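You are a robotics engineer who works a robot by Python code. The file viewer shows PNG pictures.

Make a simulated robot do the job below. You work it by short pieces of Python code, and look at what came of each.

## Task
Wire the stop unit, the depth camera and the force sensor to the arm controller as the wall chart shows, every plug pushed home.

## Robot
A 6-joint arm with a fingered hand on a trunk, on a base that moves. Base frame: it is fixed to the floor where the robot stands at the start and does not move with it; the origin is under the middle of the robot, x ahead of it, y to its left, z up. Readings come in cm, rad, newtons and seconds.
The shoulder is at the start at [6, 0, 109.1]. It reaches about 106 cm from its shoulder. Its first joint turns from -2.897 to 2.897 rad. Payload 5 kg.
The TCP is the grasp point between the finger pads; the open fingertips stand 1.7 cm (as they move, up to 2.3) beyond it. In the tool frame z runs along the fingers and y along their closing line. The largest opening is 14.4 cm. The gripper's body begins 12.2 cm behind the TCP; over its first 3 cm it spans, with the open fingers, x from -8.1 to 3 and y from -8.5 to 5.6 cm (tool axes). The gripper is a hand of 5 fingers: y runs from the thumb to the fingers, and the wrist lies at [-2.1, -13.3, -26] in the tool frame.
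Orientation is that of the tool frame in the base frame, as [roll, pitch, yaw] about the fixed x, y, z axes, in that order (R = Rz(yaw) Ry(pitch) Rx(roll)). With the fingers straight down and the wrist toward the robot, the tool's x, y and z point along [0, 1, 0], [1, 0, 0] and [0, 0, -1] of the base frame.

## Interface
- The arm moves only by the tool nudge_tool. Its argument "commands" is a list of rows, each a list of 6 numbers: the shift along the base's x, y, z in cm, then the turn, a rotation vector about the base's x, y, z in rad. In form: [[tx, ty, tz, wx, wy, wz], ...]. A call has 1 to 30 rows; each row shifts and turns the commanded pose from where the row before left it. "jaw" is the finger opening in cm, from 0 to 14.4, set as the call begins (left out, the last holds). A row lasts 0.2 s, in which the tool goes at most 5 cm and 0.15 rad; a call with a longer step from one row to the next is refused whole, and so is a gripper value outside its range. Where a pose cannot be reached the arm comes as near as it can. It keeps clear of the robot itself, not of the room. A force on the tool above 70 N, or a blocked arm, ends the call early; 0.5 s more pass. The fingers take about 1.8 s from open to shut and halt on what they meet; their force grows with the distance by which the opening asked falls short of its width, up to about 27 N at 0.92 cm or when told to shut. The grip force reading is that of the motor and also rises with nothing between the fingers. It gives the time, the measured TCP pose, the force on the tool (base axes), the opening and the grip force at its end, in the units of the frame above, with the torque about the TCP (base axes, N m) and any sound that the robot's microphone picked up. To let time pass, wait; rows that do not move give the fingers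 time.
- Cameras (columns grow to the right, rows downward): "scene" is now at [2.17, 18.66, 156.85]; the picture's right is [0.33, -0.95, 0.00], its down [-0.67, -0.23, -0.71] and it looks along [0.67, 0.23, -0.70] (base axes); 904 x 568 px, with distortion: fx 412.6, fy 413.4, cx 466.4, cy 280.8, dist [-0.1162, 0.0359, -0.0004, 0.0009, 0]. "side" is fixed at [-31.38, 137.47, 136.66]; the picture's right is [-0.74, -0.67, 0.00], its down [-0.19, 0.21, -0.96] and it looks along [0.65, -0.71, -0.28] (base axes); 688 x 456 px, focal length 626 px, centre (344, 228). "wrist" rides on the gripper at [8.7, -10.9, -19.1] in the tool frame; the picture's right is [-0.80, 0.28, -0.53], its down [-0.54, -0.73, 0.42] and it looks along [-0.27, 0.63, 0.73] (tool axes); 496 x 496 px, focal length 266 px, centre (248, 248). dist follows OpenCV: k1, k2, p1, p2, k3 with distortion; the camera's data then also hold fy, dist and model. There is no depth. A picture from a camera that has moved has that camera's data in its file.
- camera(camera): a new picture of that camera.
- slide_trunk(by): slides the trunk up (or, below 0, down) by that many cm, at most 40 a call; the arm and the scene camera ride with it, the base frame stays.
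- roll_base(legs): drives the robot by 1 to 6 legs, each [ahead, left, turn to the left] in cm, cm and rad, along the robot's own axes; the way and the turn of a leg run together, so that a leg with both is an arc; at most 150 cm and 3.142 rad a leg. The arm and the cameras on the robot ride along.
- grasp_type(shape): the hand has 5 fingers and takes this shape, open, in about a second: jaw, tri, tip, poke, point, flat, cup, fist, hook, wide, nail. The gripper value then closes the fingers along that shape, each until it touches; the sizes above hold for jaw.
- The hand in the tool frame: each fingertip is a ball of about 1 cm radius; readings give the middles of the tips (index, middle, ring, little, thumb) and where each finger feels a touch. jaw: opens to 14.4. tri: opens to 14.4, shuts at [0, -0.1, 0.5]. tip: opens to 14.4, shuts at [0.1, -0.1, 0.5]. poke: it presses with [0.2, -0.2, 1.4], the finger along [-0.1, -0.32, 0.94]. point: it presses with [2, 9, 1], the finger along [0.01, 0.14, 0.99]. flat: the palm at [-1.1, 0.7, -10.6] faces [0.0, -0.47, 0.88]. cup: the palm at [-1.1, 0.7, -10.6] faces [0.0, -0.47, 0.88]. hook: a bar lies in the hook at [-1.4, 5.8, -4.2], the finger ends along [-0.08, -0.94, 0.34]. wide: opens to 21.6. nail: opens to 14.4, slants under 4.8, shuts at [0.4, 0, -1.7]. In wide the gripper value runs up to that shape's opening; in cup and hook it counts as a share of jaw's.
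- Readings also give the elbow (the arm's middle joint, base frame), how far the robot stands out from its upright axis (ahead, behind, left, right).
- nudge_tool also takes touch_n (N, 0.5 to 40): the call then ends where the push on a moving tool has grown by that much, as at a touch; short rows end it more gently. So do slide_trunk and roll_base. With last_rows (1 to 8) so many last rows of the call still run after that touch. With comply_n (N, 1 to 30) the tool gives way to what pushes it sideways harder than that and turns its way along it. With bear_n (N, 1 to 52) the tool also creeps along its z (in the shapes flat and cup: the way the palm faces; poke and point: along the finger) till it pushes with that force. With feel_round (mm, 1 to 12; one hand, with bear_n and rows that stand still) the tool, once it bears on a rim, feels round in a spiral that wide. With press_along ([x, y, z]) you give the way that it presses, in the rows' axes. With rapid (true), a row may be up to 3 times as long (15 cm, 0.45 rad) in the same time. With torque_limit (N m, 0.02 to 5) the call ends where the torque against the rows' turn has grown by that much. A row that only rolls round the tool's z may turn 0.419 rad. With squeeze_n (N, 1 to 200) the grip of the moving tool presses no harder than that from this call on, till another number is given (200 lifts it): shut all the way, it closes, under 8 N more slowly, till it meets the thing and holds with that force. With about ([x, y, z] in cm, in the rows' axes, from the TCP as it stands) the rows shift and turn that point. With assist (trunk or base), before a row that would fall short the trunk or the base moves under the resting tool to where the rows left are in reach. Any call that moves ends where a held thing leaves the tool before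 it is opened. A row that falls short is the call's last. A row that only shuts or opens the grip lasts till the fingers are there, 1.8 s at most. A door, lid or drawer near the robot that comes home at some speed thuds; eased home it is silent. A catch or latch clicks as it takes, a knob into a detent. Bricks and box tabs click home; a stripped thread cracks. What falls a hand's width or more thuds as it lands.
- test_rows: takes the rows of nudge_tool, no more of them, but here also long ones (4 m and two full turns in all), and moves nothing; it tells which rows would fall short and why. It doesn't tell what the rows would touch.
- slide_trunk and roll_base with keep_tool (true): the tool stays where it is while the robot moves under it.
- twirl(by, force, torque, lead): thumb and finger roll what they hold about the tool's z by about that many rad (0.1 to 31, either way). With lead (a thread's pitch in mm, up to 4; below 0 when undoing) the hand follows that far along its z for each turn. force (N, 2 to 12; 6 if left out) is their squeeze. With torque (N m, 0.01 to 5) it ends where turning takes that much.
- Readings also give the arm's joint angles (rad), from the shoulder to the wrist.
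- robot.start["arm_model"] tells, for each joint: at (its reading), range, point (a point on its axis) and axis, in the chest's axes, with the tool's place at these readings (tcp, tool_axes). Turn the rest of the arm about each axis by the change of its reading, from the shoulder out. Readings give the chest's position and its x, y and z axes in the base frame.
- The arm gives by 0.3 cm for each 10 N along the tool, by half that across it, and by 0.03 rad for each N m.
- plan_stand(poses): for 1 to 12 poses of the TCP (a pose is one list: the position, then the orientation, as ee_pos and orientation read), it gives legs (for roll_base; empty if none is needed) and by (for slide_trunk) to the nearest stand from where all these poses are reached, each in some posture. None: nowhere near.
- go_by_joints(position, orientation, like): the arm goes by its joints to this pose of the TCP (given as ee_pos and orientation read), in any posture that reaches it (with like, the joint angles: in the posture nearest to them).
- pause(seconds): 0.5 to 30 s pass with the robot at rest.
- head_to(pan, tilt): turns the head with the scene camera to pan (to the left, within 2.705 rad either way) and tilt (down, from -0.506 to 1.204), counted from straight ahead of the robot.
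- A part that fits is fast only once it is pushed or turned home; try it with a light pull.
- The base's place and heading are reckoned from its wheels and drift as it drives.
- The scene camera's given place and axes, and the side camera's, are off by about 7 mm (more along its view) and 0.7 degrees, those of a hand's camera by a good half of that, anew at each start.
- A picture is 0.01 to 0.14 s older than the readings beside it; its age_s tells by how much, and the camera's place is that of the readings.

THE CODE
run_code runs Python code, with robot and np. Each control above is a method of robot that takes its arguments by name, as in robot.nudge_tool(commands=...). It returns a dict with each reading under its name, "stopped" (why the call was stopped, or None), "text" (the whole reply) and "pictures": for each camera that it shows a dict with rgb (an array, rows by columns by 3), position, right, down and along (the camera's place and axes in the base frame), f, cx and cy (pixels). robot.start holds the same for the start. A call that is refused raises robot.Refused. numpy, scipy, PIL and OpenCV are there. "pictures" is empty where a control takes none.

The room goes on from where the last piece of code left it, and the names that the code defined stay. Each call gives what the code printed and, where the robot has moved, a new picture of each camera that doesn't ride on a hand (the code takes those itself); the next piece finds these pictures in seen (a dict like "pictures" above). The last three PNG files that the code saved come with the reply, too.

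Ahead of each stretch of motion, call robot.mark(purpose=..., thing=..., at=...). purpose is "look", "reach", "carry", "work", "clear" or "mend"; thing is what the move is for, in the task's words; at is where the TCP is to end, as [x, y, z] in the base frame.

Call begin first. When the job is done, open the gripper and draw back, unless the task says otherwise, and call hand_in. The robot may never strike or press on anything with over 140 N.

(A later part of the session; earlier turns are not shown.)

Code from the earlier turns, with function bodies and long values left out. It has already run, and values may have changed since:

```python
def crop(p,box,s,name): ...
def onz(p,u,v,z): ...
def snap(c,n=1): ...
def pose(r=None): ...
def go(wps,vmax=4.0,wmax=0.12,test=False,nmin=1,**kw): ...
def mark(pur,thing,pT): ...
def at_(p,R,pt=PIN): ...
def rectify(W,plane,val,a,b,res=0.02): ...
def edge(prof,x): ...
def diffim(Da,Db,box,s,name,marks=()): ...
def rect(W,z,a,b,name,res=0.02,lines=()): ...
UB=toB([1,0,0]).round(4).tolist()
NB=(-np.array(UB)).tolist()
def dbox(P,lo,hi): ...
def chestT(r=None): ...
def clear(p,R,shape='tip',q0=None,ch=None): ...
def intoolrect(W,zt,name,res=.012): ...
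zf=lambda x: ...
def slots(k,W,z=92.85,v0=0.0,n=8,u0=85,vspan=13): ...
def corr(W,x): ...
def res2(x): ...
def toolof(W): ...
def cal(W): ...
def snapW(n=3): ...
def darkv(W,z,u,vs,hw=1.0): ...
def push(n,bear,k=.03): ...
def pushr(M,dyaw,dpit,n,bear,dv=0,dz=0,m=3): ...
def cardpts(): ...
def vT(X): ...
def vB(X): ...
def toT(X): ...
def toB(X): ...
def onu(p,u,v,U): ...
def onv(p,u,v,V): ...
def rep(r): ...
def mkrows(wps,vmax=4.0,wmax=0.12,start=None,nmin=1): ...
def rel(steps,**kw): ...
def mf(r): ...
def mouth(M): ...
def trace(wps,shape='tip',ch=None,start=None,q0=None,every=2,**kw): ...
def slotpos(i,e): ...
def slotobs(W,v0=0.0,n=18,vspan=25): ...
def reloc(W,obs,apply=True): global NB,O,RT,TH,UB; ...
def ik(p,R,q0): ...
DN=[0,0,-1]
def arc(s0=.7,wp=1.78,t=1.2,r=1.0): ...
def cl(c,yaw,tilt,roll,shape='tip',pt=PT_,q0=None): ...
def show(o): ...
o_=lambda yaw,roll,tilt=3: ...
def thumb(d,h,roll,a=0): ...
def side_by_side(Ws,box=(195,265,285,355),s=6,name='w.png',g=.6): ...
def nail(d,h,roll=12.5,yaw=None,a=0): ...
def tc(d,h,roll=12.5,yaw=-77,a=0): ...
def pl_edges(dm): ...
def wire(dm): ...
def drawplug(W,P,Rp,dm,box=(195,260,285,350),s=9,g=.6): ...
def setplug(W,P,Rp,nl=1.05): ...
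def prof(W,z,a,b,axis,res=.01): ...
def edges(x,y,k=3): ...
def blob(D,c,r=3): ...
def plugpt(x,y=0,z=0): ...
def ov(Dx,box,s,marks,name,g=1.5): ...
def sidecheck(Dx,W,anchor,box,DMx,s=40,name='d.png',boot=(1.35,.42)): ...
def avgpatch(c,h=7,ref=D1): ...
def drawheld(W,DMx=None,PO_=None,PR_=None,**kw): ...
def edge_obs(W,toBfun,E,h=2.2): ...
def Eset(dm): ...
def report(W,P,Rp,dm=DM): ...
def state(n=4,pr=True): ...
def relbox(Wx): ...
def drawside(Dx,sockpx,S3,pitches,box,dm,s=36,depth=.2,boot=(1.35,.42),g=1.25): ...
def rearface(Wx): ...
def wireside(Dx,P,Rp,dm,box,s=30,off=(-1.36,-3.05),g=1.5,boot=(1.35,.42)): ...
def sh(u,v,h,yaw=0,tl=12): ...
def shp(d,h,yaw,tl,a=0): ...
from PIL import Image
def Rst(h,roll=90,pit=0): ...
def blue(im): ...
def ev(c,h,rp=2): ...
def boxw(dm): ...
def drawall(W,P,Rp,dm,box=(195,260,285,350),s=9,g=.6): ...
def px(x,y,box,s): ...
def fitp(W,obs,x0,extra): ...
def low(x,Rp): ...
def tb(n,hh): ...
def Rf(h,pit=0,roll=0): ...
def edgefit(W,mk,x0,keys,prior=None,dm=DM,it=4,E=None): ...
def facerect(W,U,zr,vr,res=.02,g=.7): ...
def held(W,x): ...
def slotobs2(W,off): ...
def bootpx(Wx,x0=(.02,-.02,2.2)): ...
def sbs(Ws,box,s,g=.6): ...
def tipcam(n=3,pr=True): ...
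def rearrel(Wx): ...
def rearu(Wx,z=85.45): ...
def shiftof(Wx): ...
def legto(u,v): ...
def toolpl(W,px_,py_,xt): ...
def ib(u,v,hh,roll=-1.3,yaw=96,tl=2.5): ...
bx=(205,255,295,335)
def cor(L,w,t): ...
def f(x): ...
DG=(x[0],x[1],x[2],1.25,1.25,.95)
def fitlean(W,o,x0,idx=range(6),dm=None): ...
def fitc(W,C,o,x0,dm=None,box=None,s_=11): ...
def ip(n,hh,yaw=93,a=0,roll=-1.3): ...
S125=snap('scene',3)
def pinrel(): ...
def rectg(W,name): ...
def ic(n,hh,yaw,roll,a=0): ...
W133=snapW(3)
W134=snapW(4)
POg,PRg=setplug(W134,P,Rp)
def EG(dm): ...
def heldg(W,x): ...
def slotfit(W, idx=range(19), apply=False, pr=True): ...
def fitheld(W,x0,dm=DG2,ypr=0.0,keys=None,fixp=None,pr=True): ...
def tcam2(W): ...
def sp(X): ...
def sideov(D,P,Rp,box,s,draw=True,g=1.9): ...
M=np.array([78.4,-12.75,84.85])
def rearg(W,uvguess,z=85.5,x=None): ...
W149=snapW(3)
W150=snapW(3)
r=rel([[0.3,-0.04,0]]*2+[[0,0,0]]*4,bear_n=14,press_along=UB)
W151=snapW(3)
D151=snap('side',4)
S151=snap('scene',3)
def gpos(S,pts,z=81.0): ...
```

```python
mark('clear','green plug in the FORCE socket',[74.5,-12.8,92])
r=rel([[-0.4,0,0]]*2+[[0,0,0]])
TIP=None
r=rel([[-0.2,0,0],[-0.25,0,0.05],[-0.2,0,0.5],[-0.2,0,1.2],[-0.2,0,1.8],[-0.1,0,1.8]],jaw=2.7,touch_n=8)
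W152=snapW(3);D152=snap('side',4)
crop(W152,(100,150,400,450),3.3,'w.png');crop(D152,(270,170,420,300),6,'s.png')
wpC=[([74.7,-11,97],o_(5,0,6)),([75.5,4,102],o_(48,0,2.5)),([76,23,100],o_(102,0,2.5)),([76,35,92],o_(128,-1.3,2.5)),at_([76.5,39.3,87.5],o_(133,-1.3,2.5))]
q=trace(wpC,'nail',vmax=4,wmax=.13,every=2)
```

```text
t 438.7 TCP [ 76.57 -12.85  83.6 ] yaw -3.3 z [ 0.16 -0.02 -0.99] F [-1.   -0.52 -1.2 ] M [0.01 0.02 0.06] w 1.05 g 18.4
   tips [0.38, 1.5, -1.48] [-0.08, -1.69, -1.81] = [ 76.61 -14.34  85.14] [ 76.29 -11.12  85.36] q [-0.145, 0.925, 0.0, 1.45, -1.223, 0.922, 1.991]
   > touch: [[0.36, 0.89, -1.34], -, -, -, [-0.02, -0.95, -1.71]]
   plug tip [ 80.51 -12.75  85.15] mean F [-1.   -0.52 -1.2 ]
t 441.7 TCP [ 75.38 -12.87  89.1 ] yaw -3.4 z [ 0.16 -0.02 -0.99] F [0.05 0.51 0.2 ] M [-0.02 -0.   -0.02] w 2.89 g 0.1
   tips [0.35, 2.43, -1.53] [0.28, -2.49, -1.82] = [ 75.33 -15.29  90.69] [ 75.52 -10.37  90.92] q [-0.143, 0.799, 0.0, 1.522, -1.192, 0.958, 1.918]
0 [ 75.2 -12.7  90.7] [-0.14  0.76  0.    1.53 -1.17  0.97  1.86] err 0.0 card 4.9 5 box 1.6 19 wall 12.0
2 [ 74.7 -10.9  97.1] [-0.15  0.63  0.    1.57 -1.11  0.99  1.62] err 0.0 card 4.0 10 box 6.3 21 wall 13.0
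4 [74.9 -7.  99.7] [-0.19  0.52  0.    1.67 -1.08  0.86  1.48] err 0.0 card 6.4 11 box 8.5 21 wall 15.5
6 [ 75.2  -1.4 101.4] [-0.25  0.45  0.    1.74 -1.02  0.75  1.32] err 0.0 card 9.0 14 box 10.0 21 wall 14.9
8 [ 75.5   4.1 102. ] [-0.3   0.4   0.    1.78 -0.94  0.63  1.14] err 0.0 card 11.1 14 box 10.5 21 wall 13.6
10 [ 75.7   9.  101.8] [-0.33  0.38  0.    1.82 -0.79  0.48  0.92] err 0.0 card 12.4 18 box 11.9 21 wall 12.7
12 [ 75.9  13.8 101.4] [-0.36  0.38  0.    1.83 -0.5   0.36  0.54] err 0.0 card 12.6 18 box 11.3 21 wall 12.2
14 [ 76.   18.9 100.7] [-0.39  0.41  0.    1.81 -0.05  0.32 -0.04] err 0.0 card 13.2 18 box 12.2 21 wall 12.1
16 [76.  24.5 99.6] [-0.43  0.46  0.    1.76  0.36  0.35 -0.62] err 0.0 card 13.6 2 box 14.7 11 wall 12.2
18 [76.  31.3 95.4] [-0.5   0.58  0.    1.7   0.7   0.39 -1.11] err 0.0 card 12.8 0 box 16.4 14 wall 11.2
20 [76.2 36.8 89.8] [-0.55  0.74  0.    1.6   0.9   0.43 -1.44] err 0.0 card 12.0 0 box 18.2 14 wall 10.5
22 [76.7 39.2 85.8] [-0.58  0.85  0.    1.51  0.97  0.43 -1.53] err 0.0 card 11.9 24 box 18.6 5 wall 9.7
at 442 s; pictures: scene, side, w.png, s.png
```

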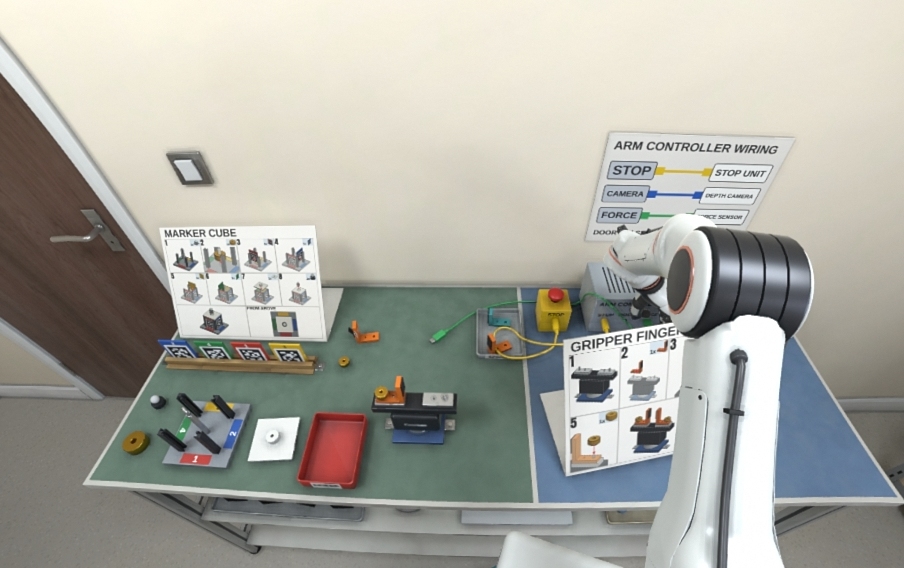

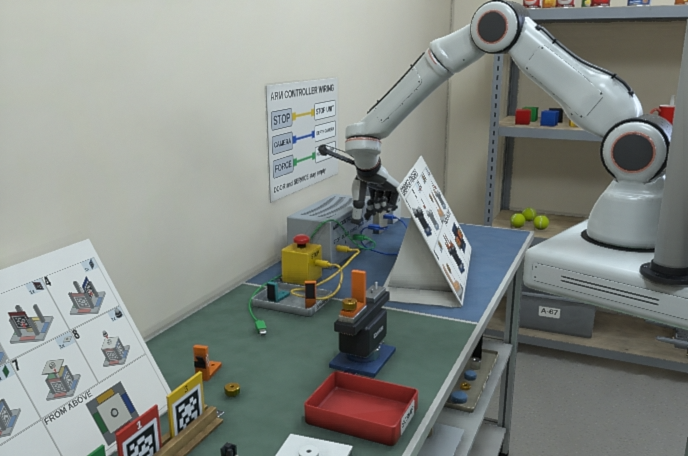

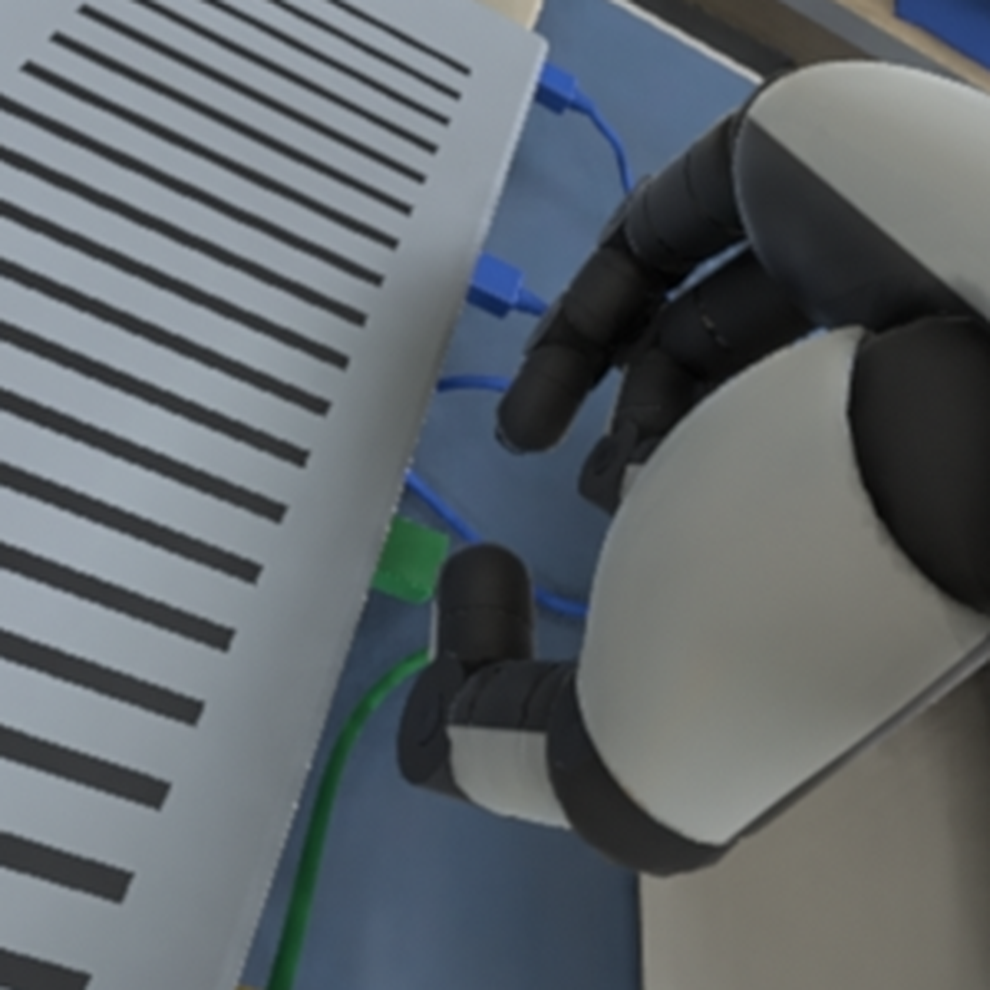

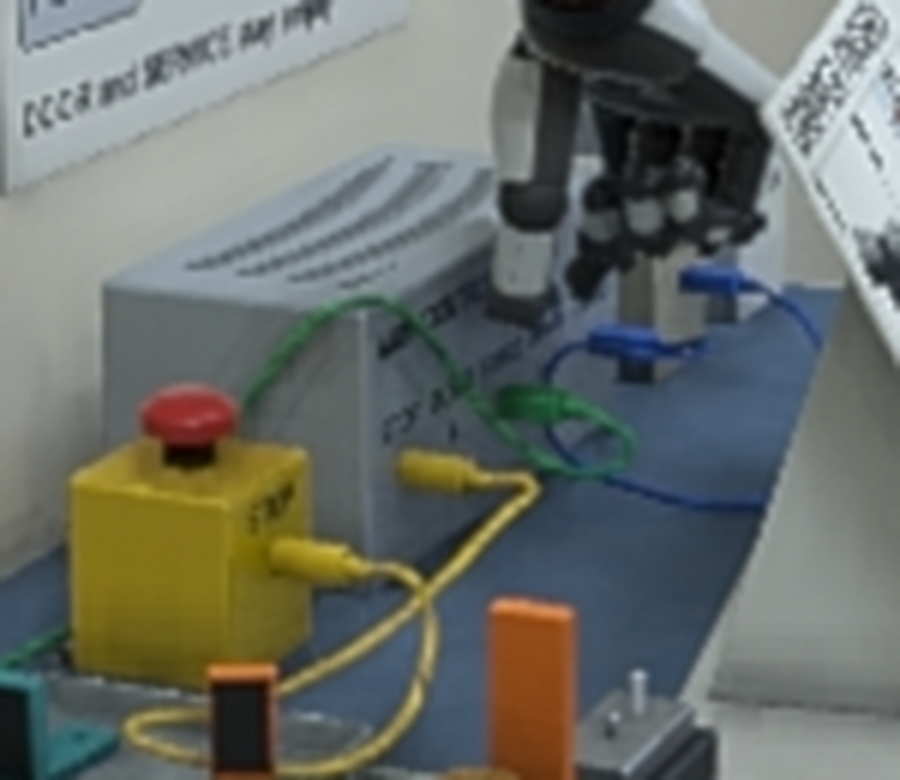

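```python
wpC=[([74.7,-11,97],o_(5,0,6)),([76,4,102],o_(48,4,2.5)),([76.5,23,100],o_(102,6,2.5)),([76.3,35,92],o_(128,1,2.5)),at_([76.5,39.3,86.5],o_(133,-1.3,2.5))]
mark('reach','green plug (force sensor end)',[76.6,39.2,79.4])
r=go(wpC,vmax=4,wmax=.13,jaw=2.7)
W153=snapW(4);D153=snap('side',4)
crop(W153,(0,0,496,496),2,'w.png');Image.fromarray(sbs([W153],(165,275,255,355),11)).save('w2.png')
_=rect(W153,81.25,(71,83),(33,46),'r.png',res=.015)
```

```text
t 446.7 TCP [76.58 39.25 84.91] yaw 133.1 z [-0.02  0.05 -1.  ] F [-0.29  0.09  0.3 ] M [-0.01 -0.02 -0.01] w 2.89 g 0.0
   tips [0.35, 2.43, -1.53] [0.28, -2.49, -1.82] = [78.15 41.09 86.5 ] [74.6  37.67 86.69] q [-0.579, 0.866, 0.0, 1.515, 1.012, 0.429, -1.58]
at 447 s; pictures: scene, side, w.png, w2.png, r.png
```

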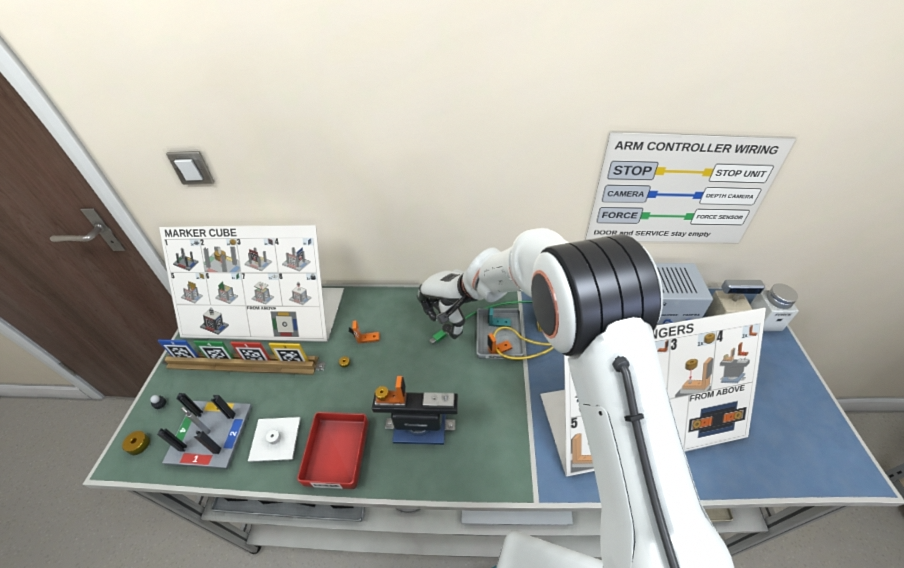

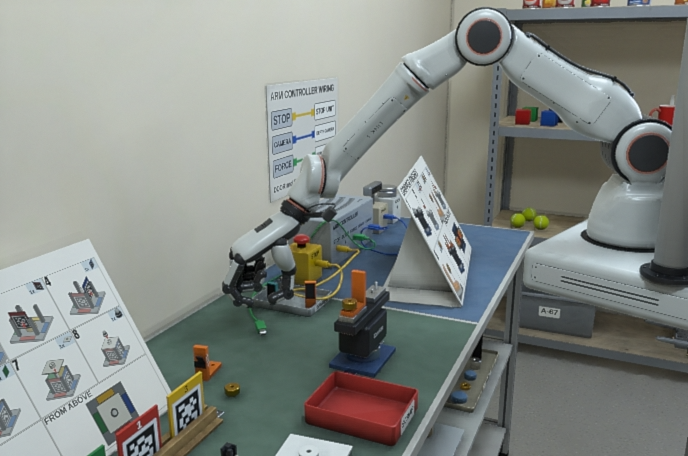

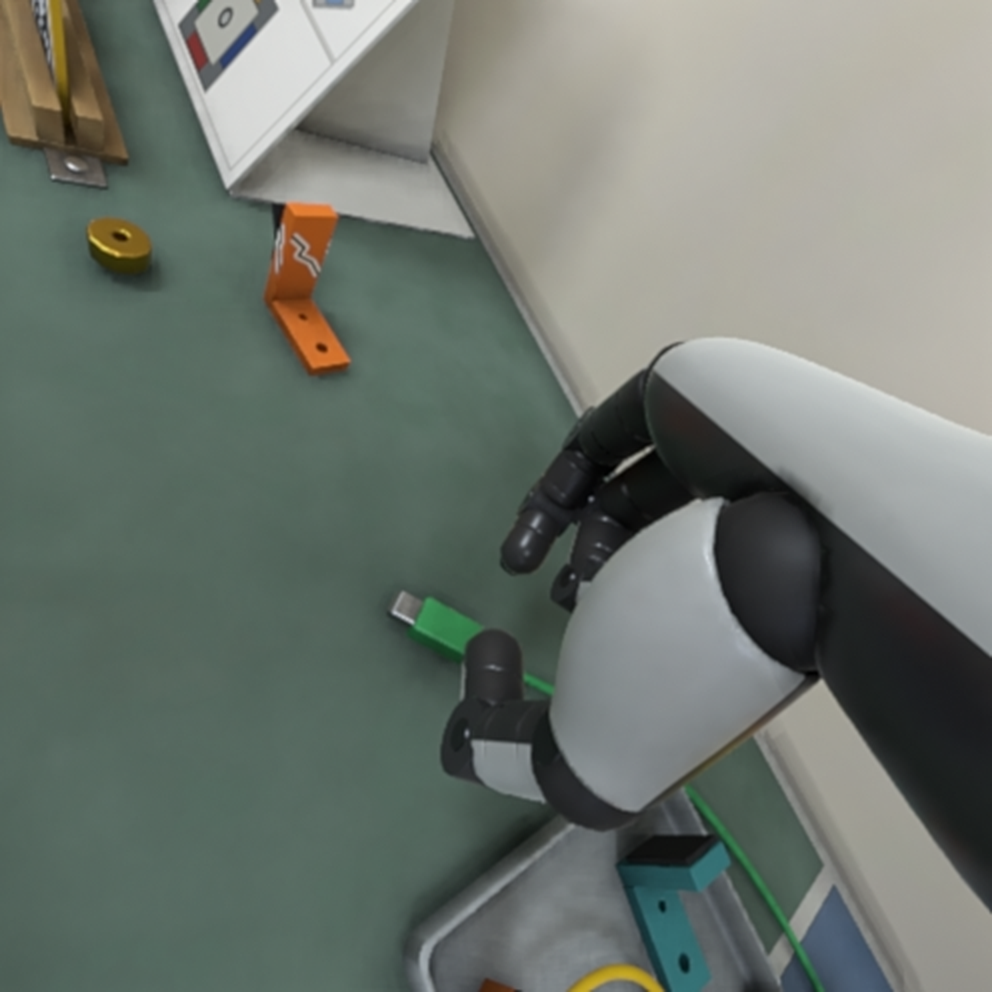

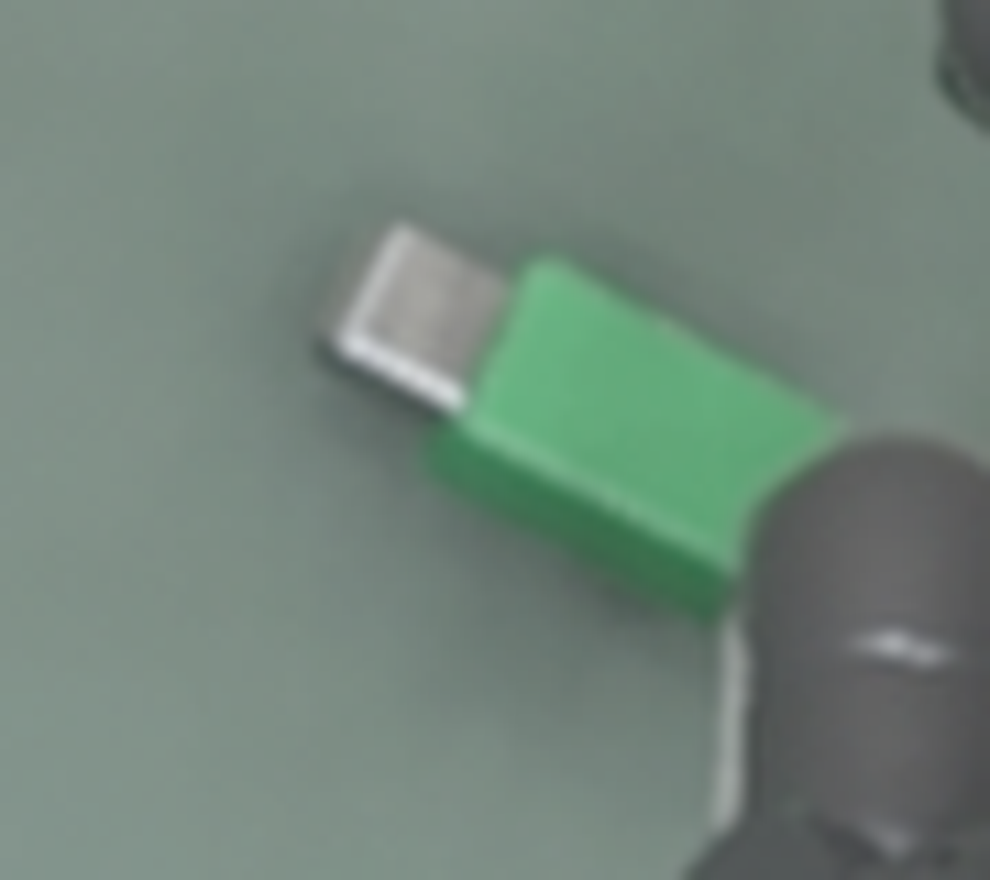

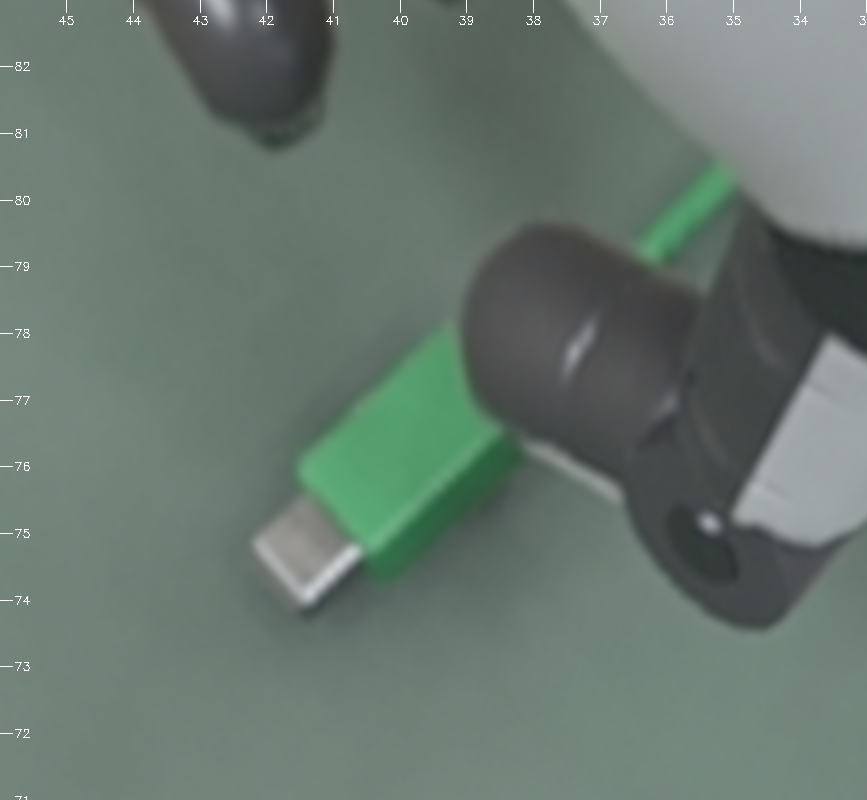

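```python
bx3=(165,275,255,355)
P,Rp=fitc(W153,[(0,-1,1),(0,1,1),(0,1,-1)],[(542,248),(461,422),(418,462)],[75.3,40.9,134,0],box=bx3)
hdg=134.6;Pg2=np.array([P[0],P[1],80.04+.62]);Rp=Rf(hdg)
Image.fromarray(drawall(W153,Pg2,Rp,DG,bx3,11)).save('w2.png')
C=Pg2+Rp@[-2.3,0,0];print(C)
CT=np.array([.35,-.03,-1.68])
Rg=o_(133.8,-1.6,2.5)
r=go([at_([C[0],C[1],83.2],Rg,CT),at_([C[0],C[1],81.55],Rg,CT)],vmax=1.3,touch_n=3)
W154=snapW(3)
Image.fromarray(drawall(W154,Pg2,Rp,DG,bx,11)).save('w.png')
```

```text
[ 75.34  41.03 133.7   -3.58] [-0.3  0.5  0.6 -0.  -0.4 -0.5]
[76.95 39.39 80.66]
t 449.1 TCP [77.38 39.38 79.77] yaw 134.1 z [-0.01  0.06 -1.  ] F [0.06 0.19 0.1 ] M [0.   0.01 0.01] w 2.89 g 0.1
   tips [0.35, 2.43, -1.53] [0.28, -2.49, -1.82] = [78.89 41.23 81.4 ] [75.4  37.74 81.51] q [-0.569, 0.984, 0.0, 1.45, 1.176, 0.426, -1.772]
at 449 s; pictures: scene, side, w2.png, w.png
```

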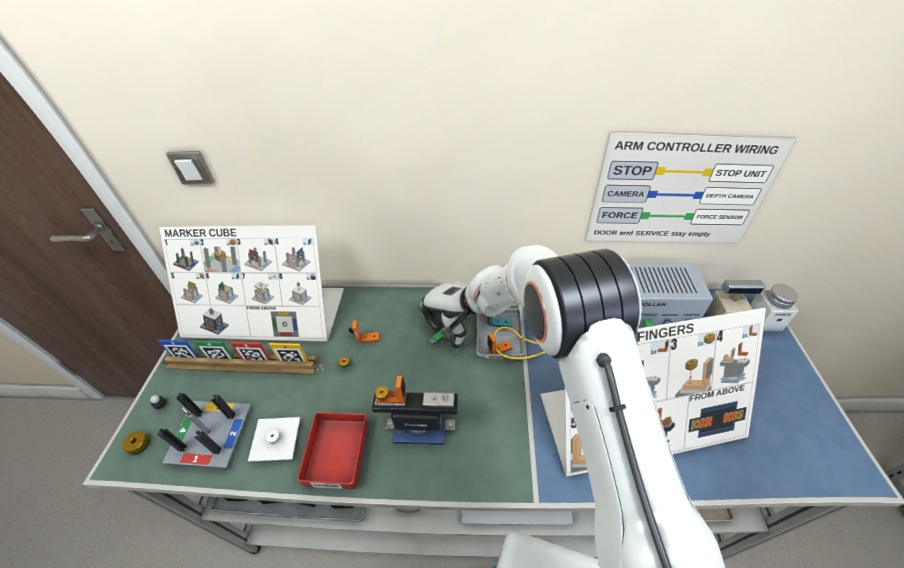

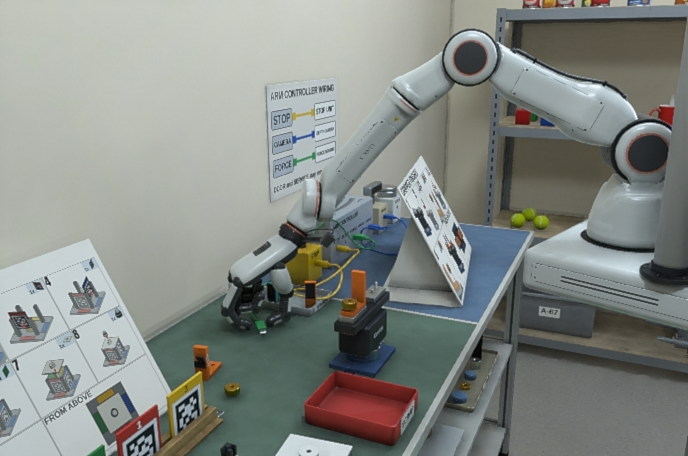

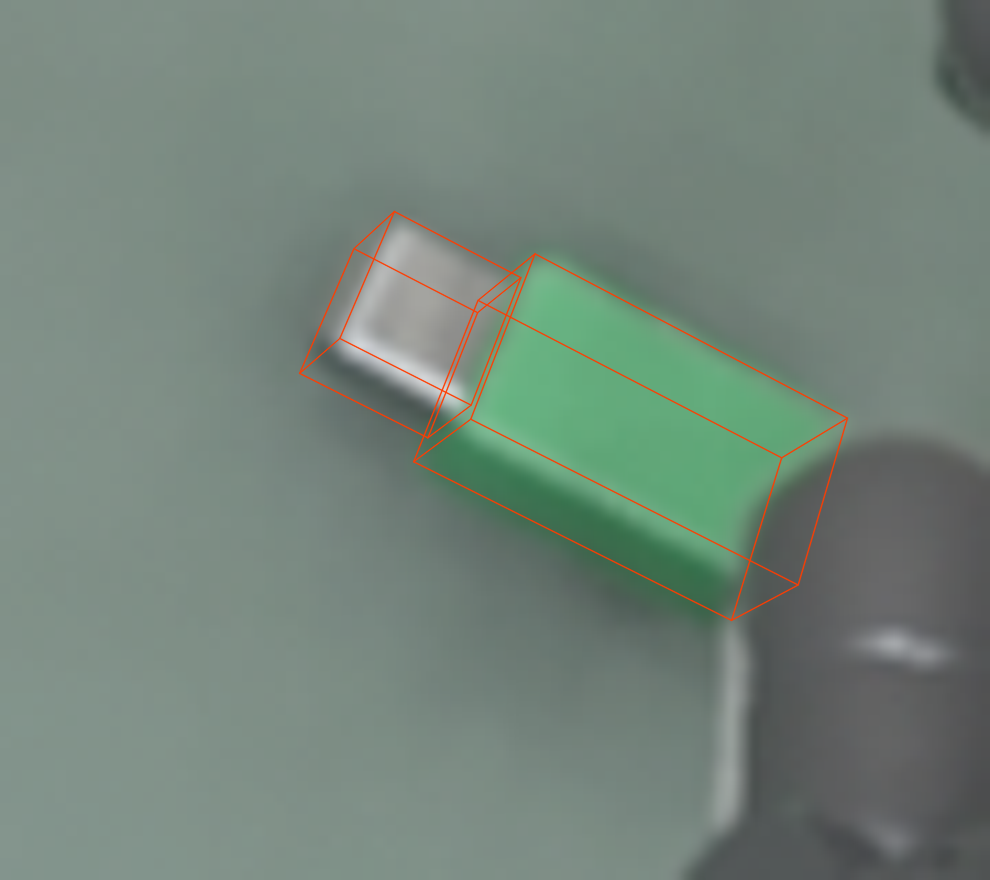

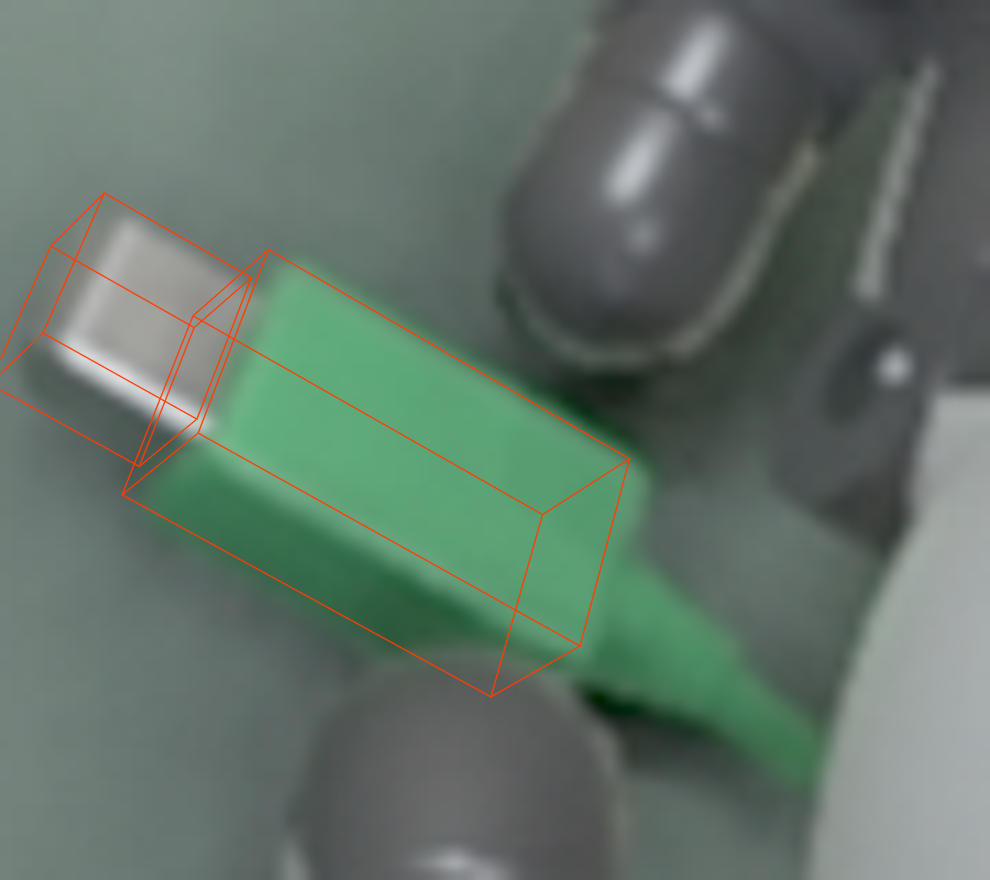

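```python
P,Rp=fitc(W154,[(0,-1,1),(0,1,1),(0,1,-1),(-1,-1,1)],[(288,258),(210,452),(146,506),(655,470)],[75.3,40.9,134,0])
Rp=Rf(134.3);C=P+Rp@[-2.35,0,0];p,R=pose();d=(C-(p+R@CT))*[1,1,0];print(d)
r=rel([list(d/2+[0,0,-.15])]*2+[[0,0,0]]*4,bear_n=3,press_along=DN)
r=rel([[0,0,0]]*5,jaw=0,squeeze_n=5,bear_n=3,press_along=DN)
W155=snapW(3)
Image.fromarray(sbs([W133,W155],bx,8)).save('w2.png')
```

```text
[ 75.42  40.9  134.98  -4.45] [ 0.2  0.3  0.4  0.1 -0.4 -0.3 -0.2 -0.1]
[-0.06 -0.3  -0.  ]
t 450.8 TCP [77.35 39.07 79.29] yaw 134.0 z [-0.01  0.05 -1.  ] F [0.88 0.14 3.  ] M [0.   0.04 0.  ] w 2.65 g 0.1
   tips [0.35, 2.43, -1.53] [0.26, -2.27, -1.75] = [78.87 40.92 80.91] [75.55 37.59 80.98] q [-0.565, 0.99, 0.0, 1.449, 1.182, 0.424, -1.777]
   > touch: [[0.79, 1.75, -0.65], -, -, -, [0.07, -2.14, -0.75]]
t 452.3 TCP [77.27 39.05 79.34] yaw 134.1 z [-0.01  0.06 -1.  ] F [0.81 0.9  2.  ] M [ 0.02  0.04 -0.02] w 1.45 g 5.3
   tips [0.49, 1.64, -1.58] [0.36, -2.03, -1.71] = [78.13 40.46 80.99] [75.58 37.81 81.  ] q [-0.565, 0.99, 0.0, 1.452, 1.185, 0.426, -1.784]
   > touch: [[0.72, 0.89, -1.18], -, -, -, [0.32, -1.0, -1.66]]
at 452 s; pictures: scene, side, w2.png
```

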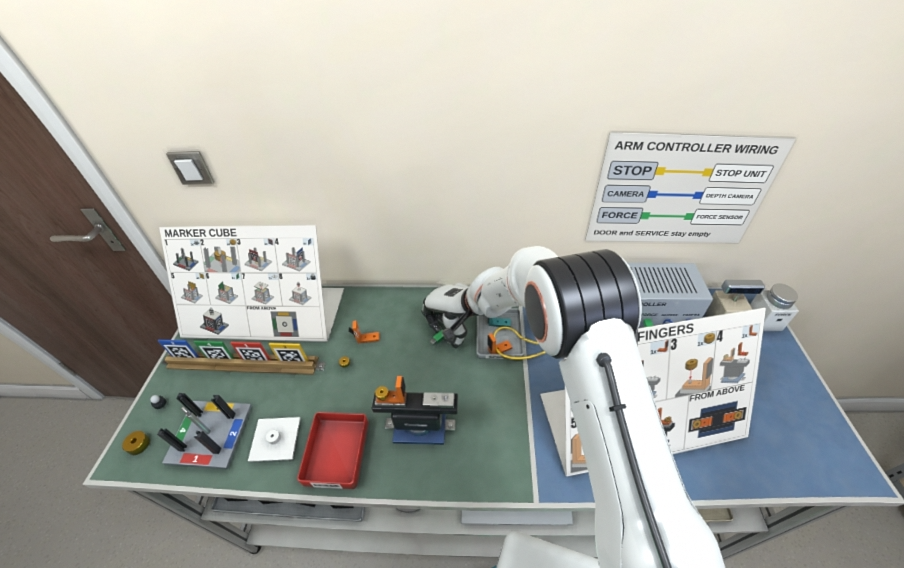

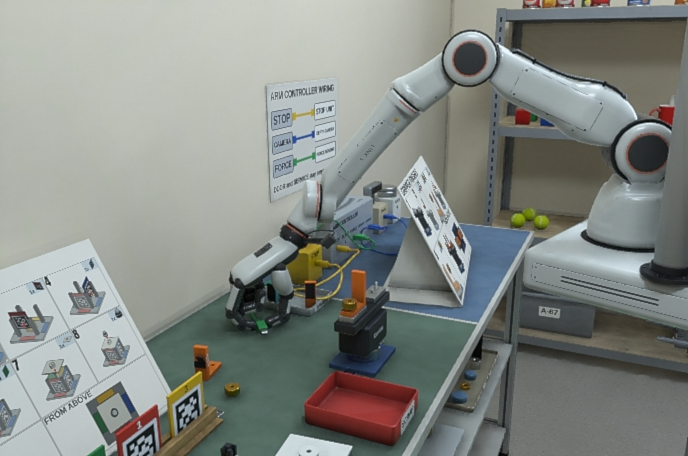

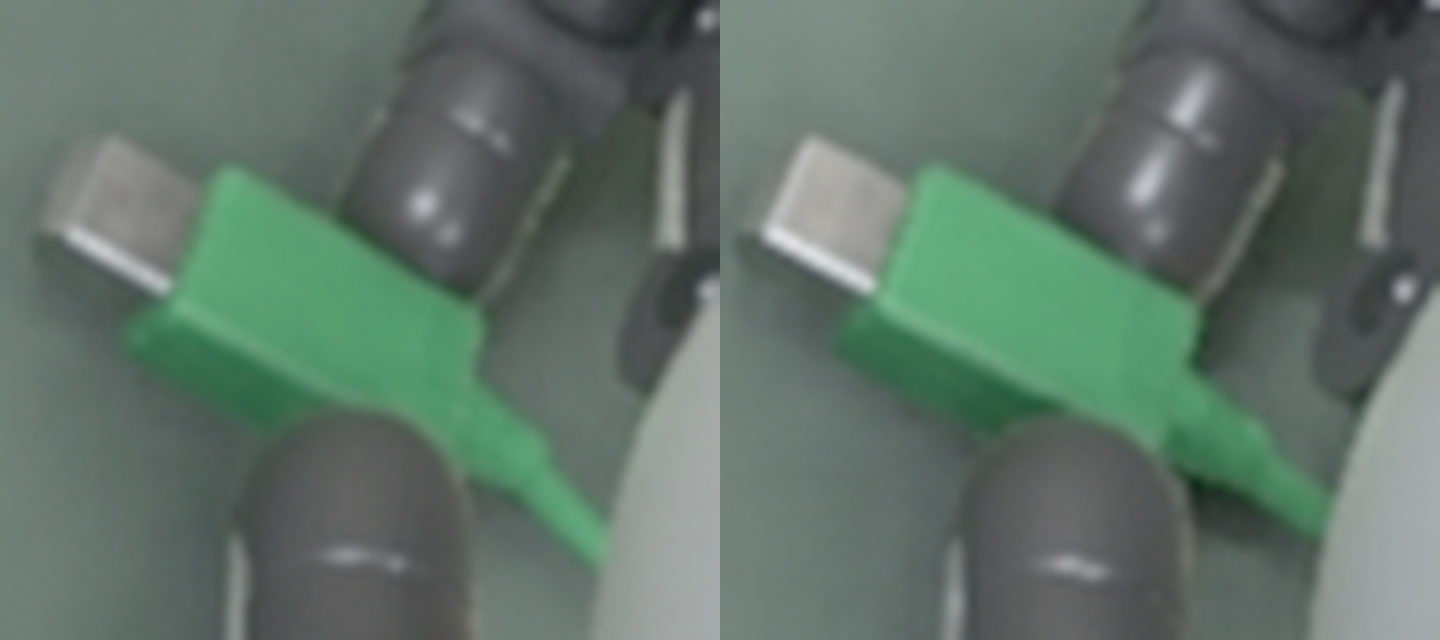

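```python
r=rel([[0,0,0]]*3,jaw=0,squeeze_n=12,bear_n=3,press_along=DN)
r=rel([[0,0,0]]*2,jaw=0,squeeze_n=20,bear_n=3,press_along=DN)
W156=snapW(4)
Image.fromarray(sbs([W134,W156],bx,8)).save('w2.png')
cp0,cR0=chestT();print(cp0)
for vb in (-3,-8,-14.7,-20):
    ch_=(cp0+[0,vb-cp0[1],0],cR0)
    for z in (95,84):
        for u in (72.8,75.9):
            print(vb,z,u,show(clear([u,-49.4,z],o_(-1,-1.3,5),'nail',[-.1,.8,0,1.5,-1.2,1,1.8],ch_)))
```

```text
t 453.1 TCP [77.27 39.11 79.3 ] yaw 134.1 z [-0.01  0.06 -1.  ] F [-0.53 -0.36  3.6 ] M [-0.01  0.03  0.05] w 1.35 g 12.2
   tips [0.37, 1.47, -1.72] [0.33, -1.91, -1.93] = [78.08 40.3  81.08] [75.68 37.91 81.18] q [-0.565, 0.991, 0.0, 1.45, 1.183, 0.426, -1.78]
   > touch: [[0.5, 0.77, -1.47], -, -, -, [0.34, -1.13, -1.76]]
t 453.8 TCP [77.23 39.04 79.3 ] yaw 134.1 z [-0.01  0.06 -1.  ] F [-0.66 -0.11  3.3 ] M [-0.05  0.04  0.01] w 1.24 g 19.5
   tips [0.45, 1.53, -1.69] [0.26, -1.87, -1.99] = [78.03 40.33 81.06] [75.72 37.82 81.24] q [-0.565, 0.991, 0.0, 1.45, 1.183, 0.426, -1.782]
   > touch: [[0.52, 0.81, -1.58], -, -, -, [0.32, -0.95, -1.82]]
[  4.26  13.85 117.63]
-3 95 72.8 ([0.15, 0.84, 0.0, 1.28, -1.06, 0.94, 1.41], 0.0, 12.2, 0, 6.4, 19, 13.3)
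-3 95 75.9 ([0.13, 0.92, 0.0, 1.12, -1.04, 1.01, 1.34], 0.0, 13.3, 0, 3.9, 19, 10.2)
-3 84 72.8 ([0.15, 1.02, 0.0, 1.25, -1.16, 0.82, 1.62], 0.0, 5.9, 23, 3.6, 20, 13.3)
-3 84 75.9 ([0.13, 1.1, 0.0, 1.1, -1.11, 0.89, 1.52], 0.0, 6.1, 24, 0.8, 20, 10.2)
-8 95 72.8 ([0.09, 0.78, 0.0, 1.38, -1.1, 0.95, 1.51], 0.0, 12.2, 0, 6.4, 19, 13.3)
-8 95 75.9 ([0.07, 0.86, 0.0, 1.24, -1.08, 1.02, 1.44], 0.0, 13.3, 0, 3.9, 19, 10.2)
-8 84 72.8 ([0.09, 0.96, 0.0, 1.36, -1.2, 0.84, 1.72], 0.0, 6.1, 0, 3.6, 20, 13.3)
-8 84 75.9 ([0.07, 1.04, 0.0, 1.21, -1.15, 0.9, 1.63], 0.0, 6.7, 24, 0.8, 20, 10.2)
-14.7 95 72.8 ([-0.01, 0.72, 0.0, 1.49, -1.13, 0.99, 1.61], 0.0, 12.2, 0, 6.4, 19, 13.3)
-14.7 95 75.9 ([-0.03, 0.8, 0.0, 1.35, -1.11, 1.05, 1.55], 0.0, 13.3, 0, 3.9, 19, 10.2)
-14.7 84 72.8 ([-0.01, 0.91, 0.0, 1.47, -1.23, 0.87, 1.84], 0.0, 6.1, 0, 3.6, 20, 13.3)
-14.7 84 75.9 ([-0.03, 0.98, 0.0, 1.33, -1.19, 0.93, 1.75], 0.0, 7.3, 23, 0.8, 20, 10.2)
-20 95 72.8 ([-0.1, 0.68, 0.0, 1.55, -1.15, 1.03, 1.68], 0.0, 12.2, 0, 6.4, 19, 13.3)
-20 95 75.9 ([-0.11, 0.76, 0.0, 1.41, -1.13, 1.09, 1.62], 0.0, 13.3, 0, 3.9, 19, 10.2)
-20 84 72.8 ([-0.1, 0.88, 0.0, 1.53, -1.24, 0.91, 1.91], 0.0, 6.1, 0, 3.6, 20, 13.3)
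-20 84 75.9 ([-0.11, 0.95, 0.0, 1.39, -1.2, 0.96, 1.82], 0.0, 7.7, 23, 0.8, 20, 10.2)
at 454 s; pictures: scene, side, w2.png
```

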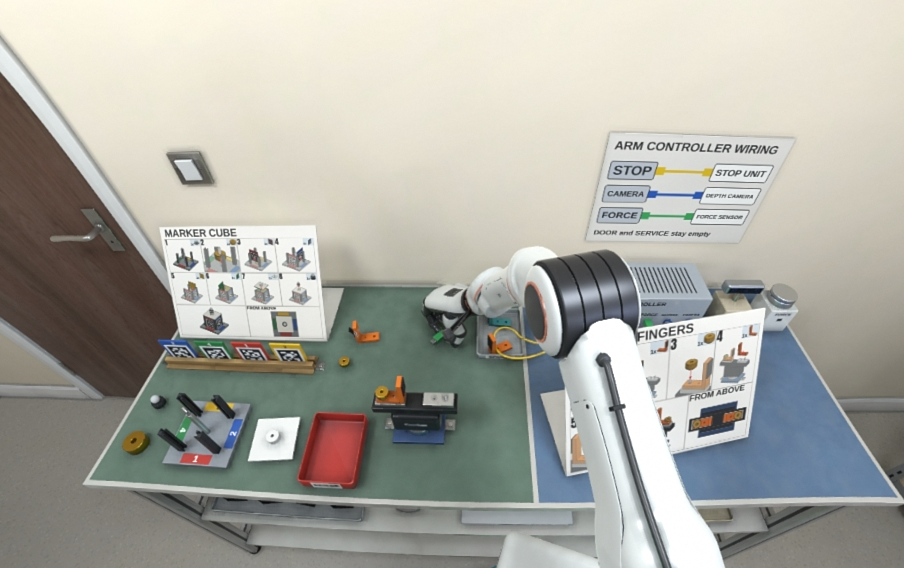

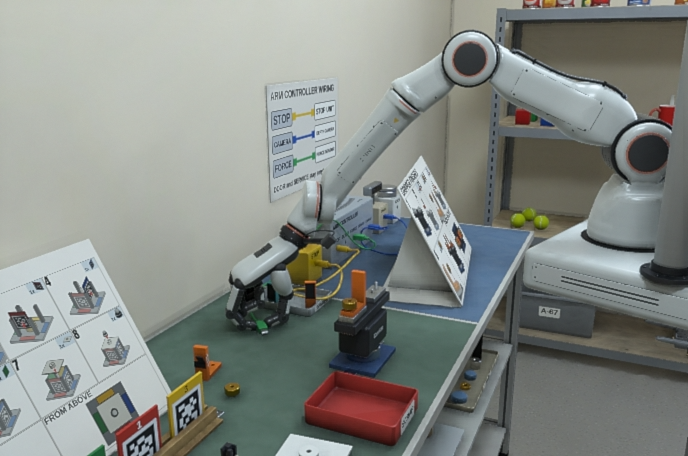

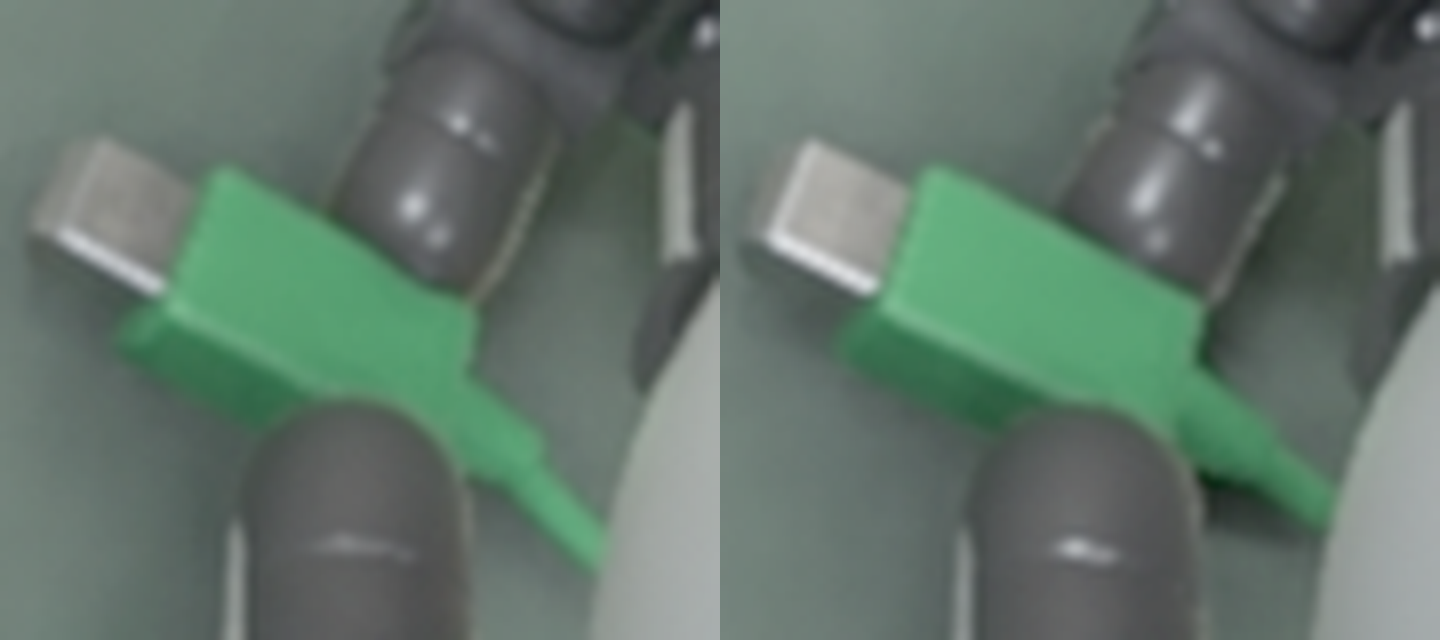

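```python
p0,Rs=pose()
PRg0,POg0=PRg,POg
POg,PRg=setplug(W156,np.array([P[0],P[1],80.66]),Rf(134.5));print(POg,PRg)
wpA=[(p0+[0.1,0,2.4],Rs),([81.5,39,87],o_(126,0,2.5)),([84.3,36,97],o_(113,3,2.5)),([84.6,26,110],o_(100,4,2.5)),([84,14,117.5],o_(85,4,2.5)),([83,4,120],o_(65,3,2.5))]
q=trace(wpA,'nail',vmax=3.2,every=2)
mark('carry','green plug to the force sensor',[73,-49.4,84])
r=go(wpA,vmax=3.2,wmax=.1)
W157=snapW(3)
crop(W157,(0,0,496,496),2,'w.png');Image.fromarray(sbs([W156,W157],bx,8)).save('w2.png')
```

```text
[ 2.72  0.07 -1.26] [[ 1.   -0.01  0.05]
 [-0.01 -1.    0.03]
 [ 0.05 -0.03 -1.  ]]
0 [77.2 39.  80.4] [-0.57  0.97  0.    1.45  1.15  0.43 -1.74] err 0.0 card 9.1 26 box 15.9 2 wall 9.2
2 [79.8 39.  85. ] [-0.58  0.93  0.    1.39  0.83  0.42 -1.33] err 0.0 card 12.6 25 box 18.0 5 wall 6.8
4 [82.7 38.6 90.1] [-0.59  0.9   0.    1.29  0.42  0.47 -0.84] err 0.0 card 16.7 26 box 19.7 14 wall 4.1
6 [84.2 36.6 95.7] [-0.58  0.83  0.    1.24  0.14  0.58 -0.52] err 0.0 card 20.5 26 box 20.7 14 wall 2.9
8 [ 84.4  33.9 100.9] [-0.55  0.75  0.    1.24  0.    0.67 -0.38] err 0.0 card 23.7 25 box 21.5 19 wall 3.0
10 [ 84.6  30.2 105.8] [-0.51  0.68  0.    1.23 -0.08  0.76 -0.32] err 0.0 card 25.9 19 box 22.0 19 wall 3.3
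12 [ 84.6  26.  110. ] [-0.46  0.63  0.    1.21 -0.14  0.85 -0.28] err 0.0 card 24.9 19 box 23.2 19 wall 3.3
14 [ 84.5  21.3 113.7] [-0.41  0.57  0.    1.21 -0.21  0.91 -0.22] err 0.0 card 24.7 19 box 24.8 19 wall 3.3
16 [ 84.1  16.  116.7] [-0.35  0.53  0.    1.19 -0.26  0.98 -0.17] err 0.0 card 24.9 19 box 26.8 19 wall 3.6
18 [ 83.7  10.5 118.6] [-0.29  0.5   0.    1.2  -0.36  1.01 -0.03] err 0.0 card 24.9 19 box 28.2 21 wall 4.0
20 [ 83.1   5.1 119.9] [-0.24  0.48  0.    1.2  -0.46  1.04  0.13] err 0.0 card 24.6 19 box 28.3 21 wall 4.9
21 [ 83.   4. 120.] [-0.23  0.48  0.    1.2  -0.48  1.05  0.16] err 0.0 card 24.5 19 box 28.3 21 wall 5.1
t 458.6 TCP [ 83.06   3.88 119.88] yaw 64.8 z [-0.03  0.07 -1.  ] F [-0.66 -0.11 -1.1 ] M [0.01 0.01 0.01] w 1.22 g 20.1
   tips [0.45, 1.53, -1.69] [0.26, -1.87, -1.99] = [ 84.68   3.53 121.51] [ 81.53   4.77 121.98] q [-0.225, 0.483, 0.0, 1.196, -0.476, 1.049, 0.154]
   > touch: [[0.39, 0.8, -1.64], -, -, -, [0.28, -0.94, -1.81]]
at 459 s; pictures: scene, side, w.png, w2.png
```

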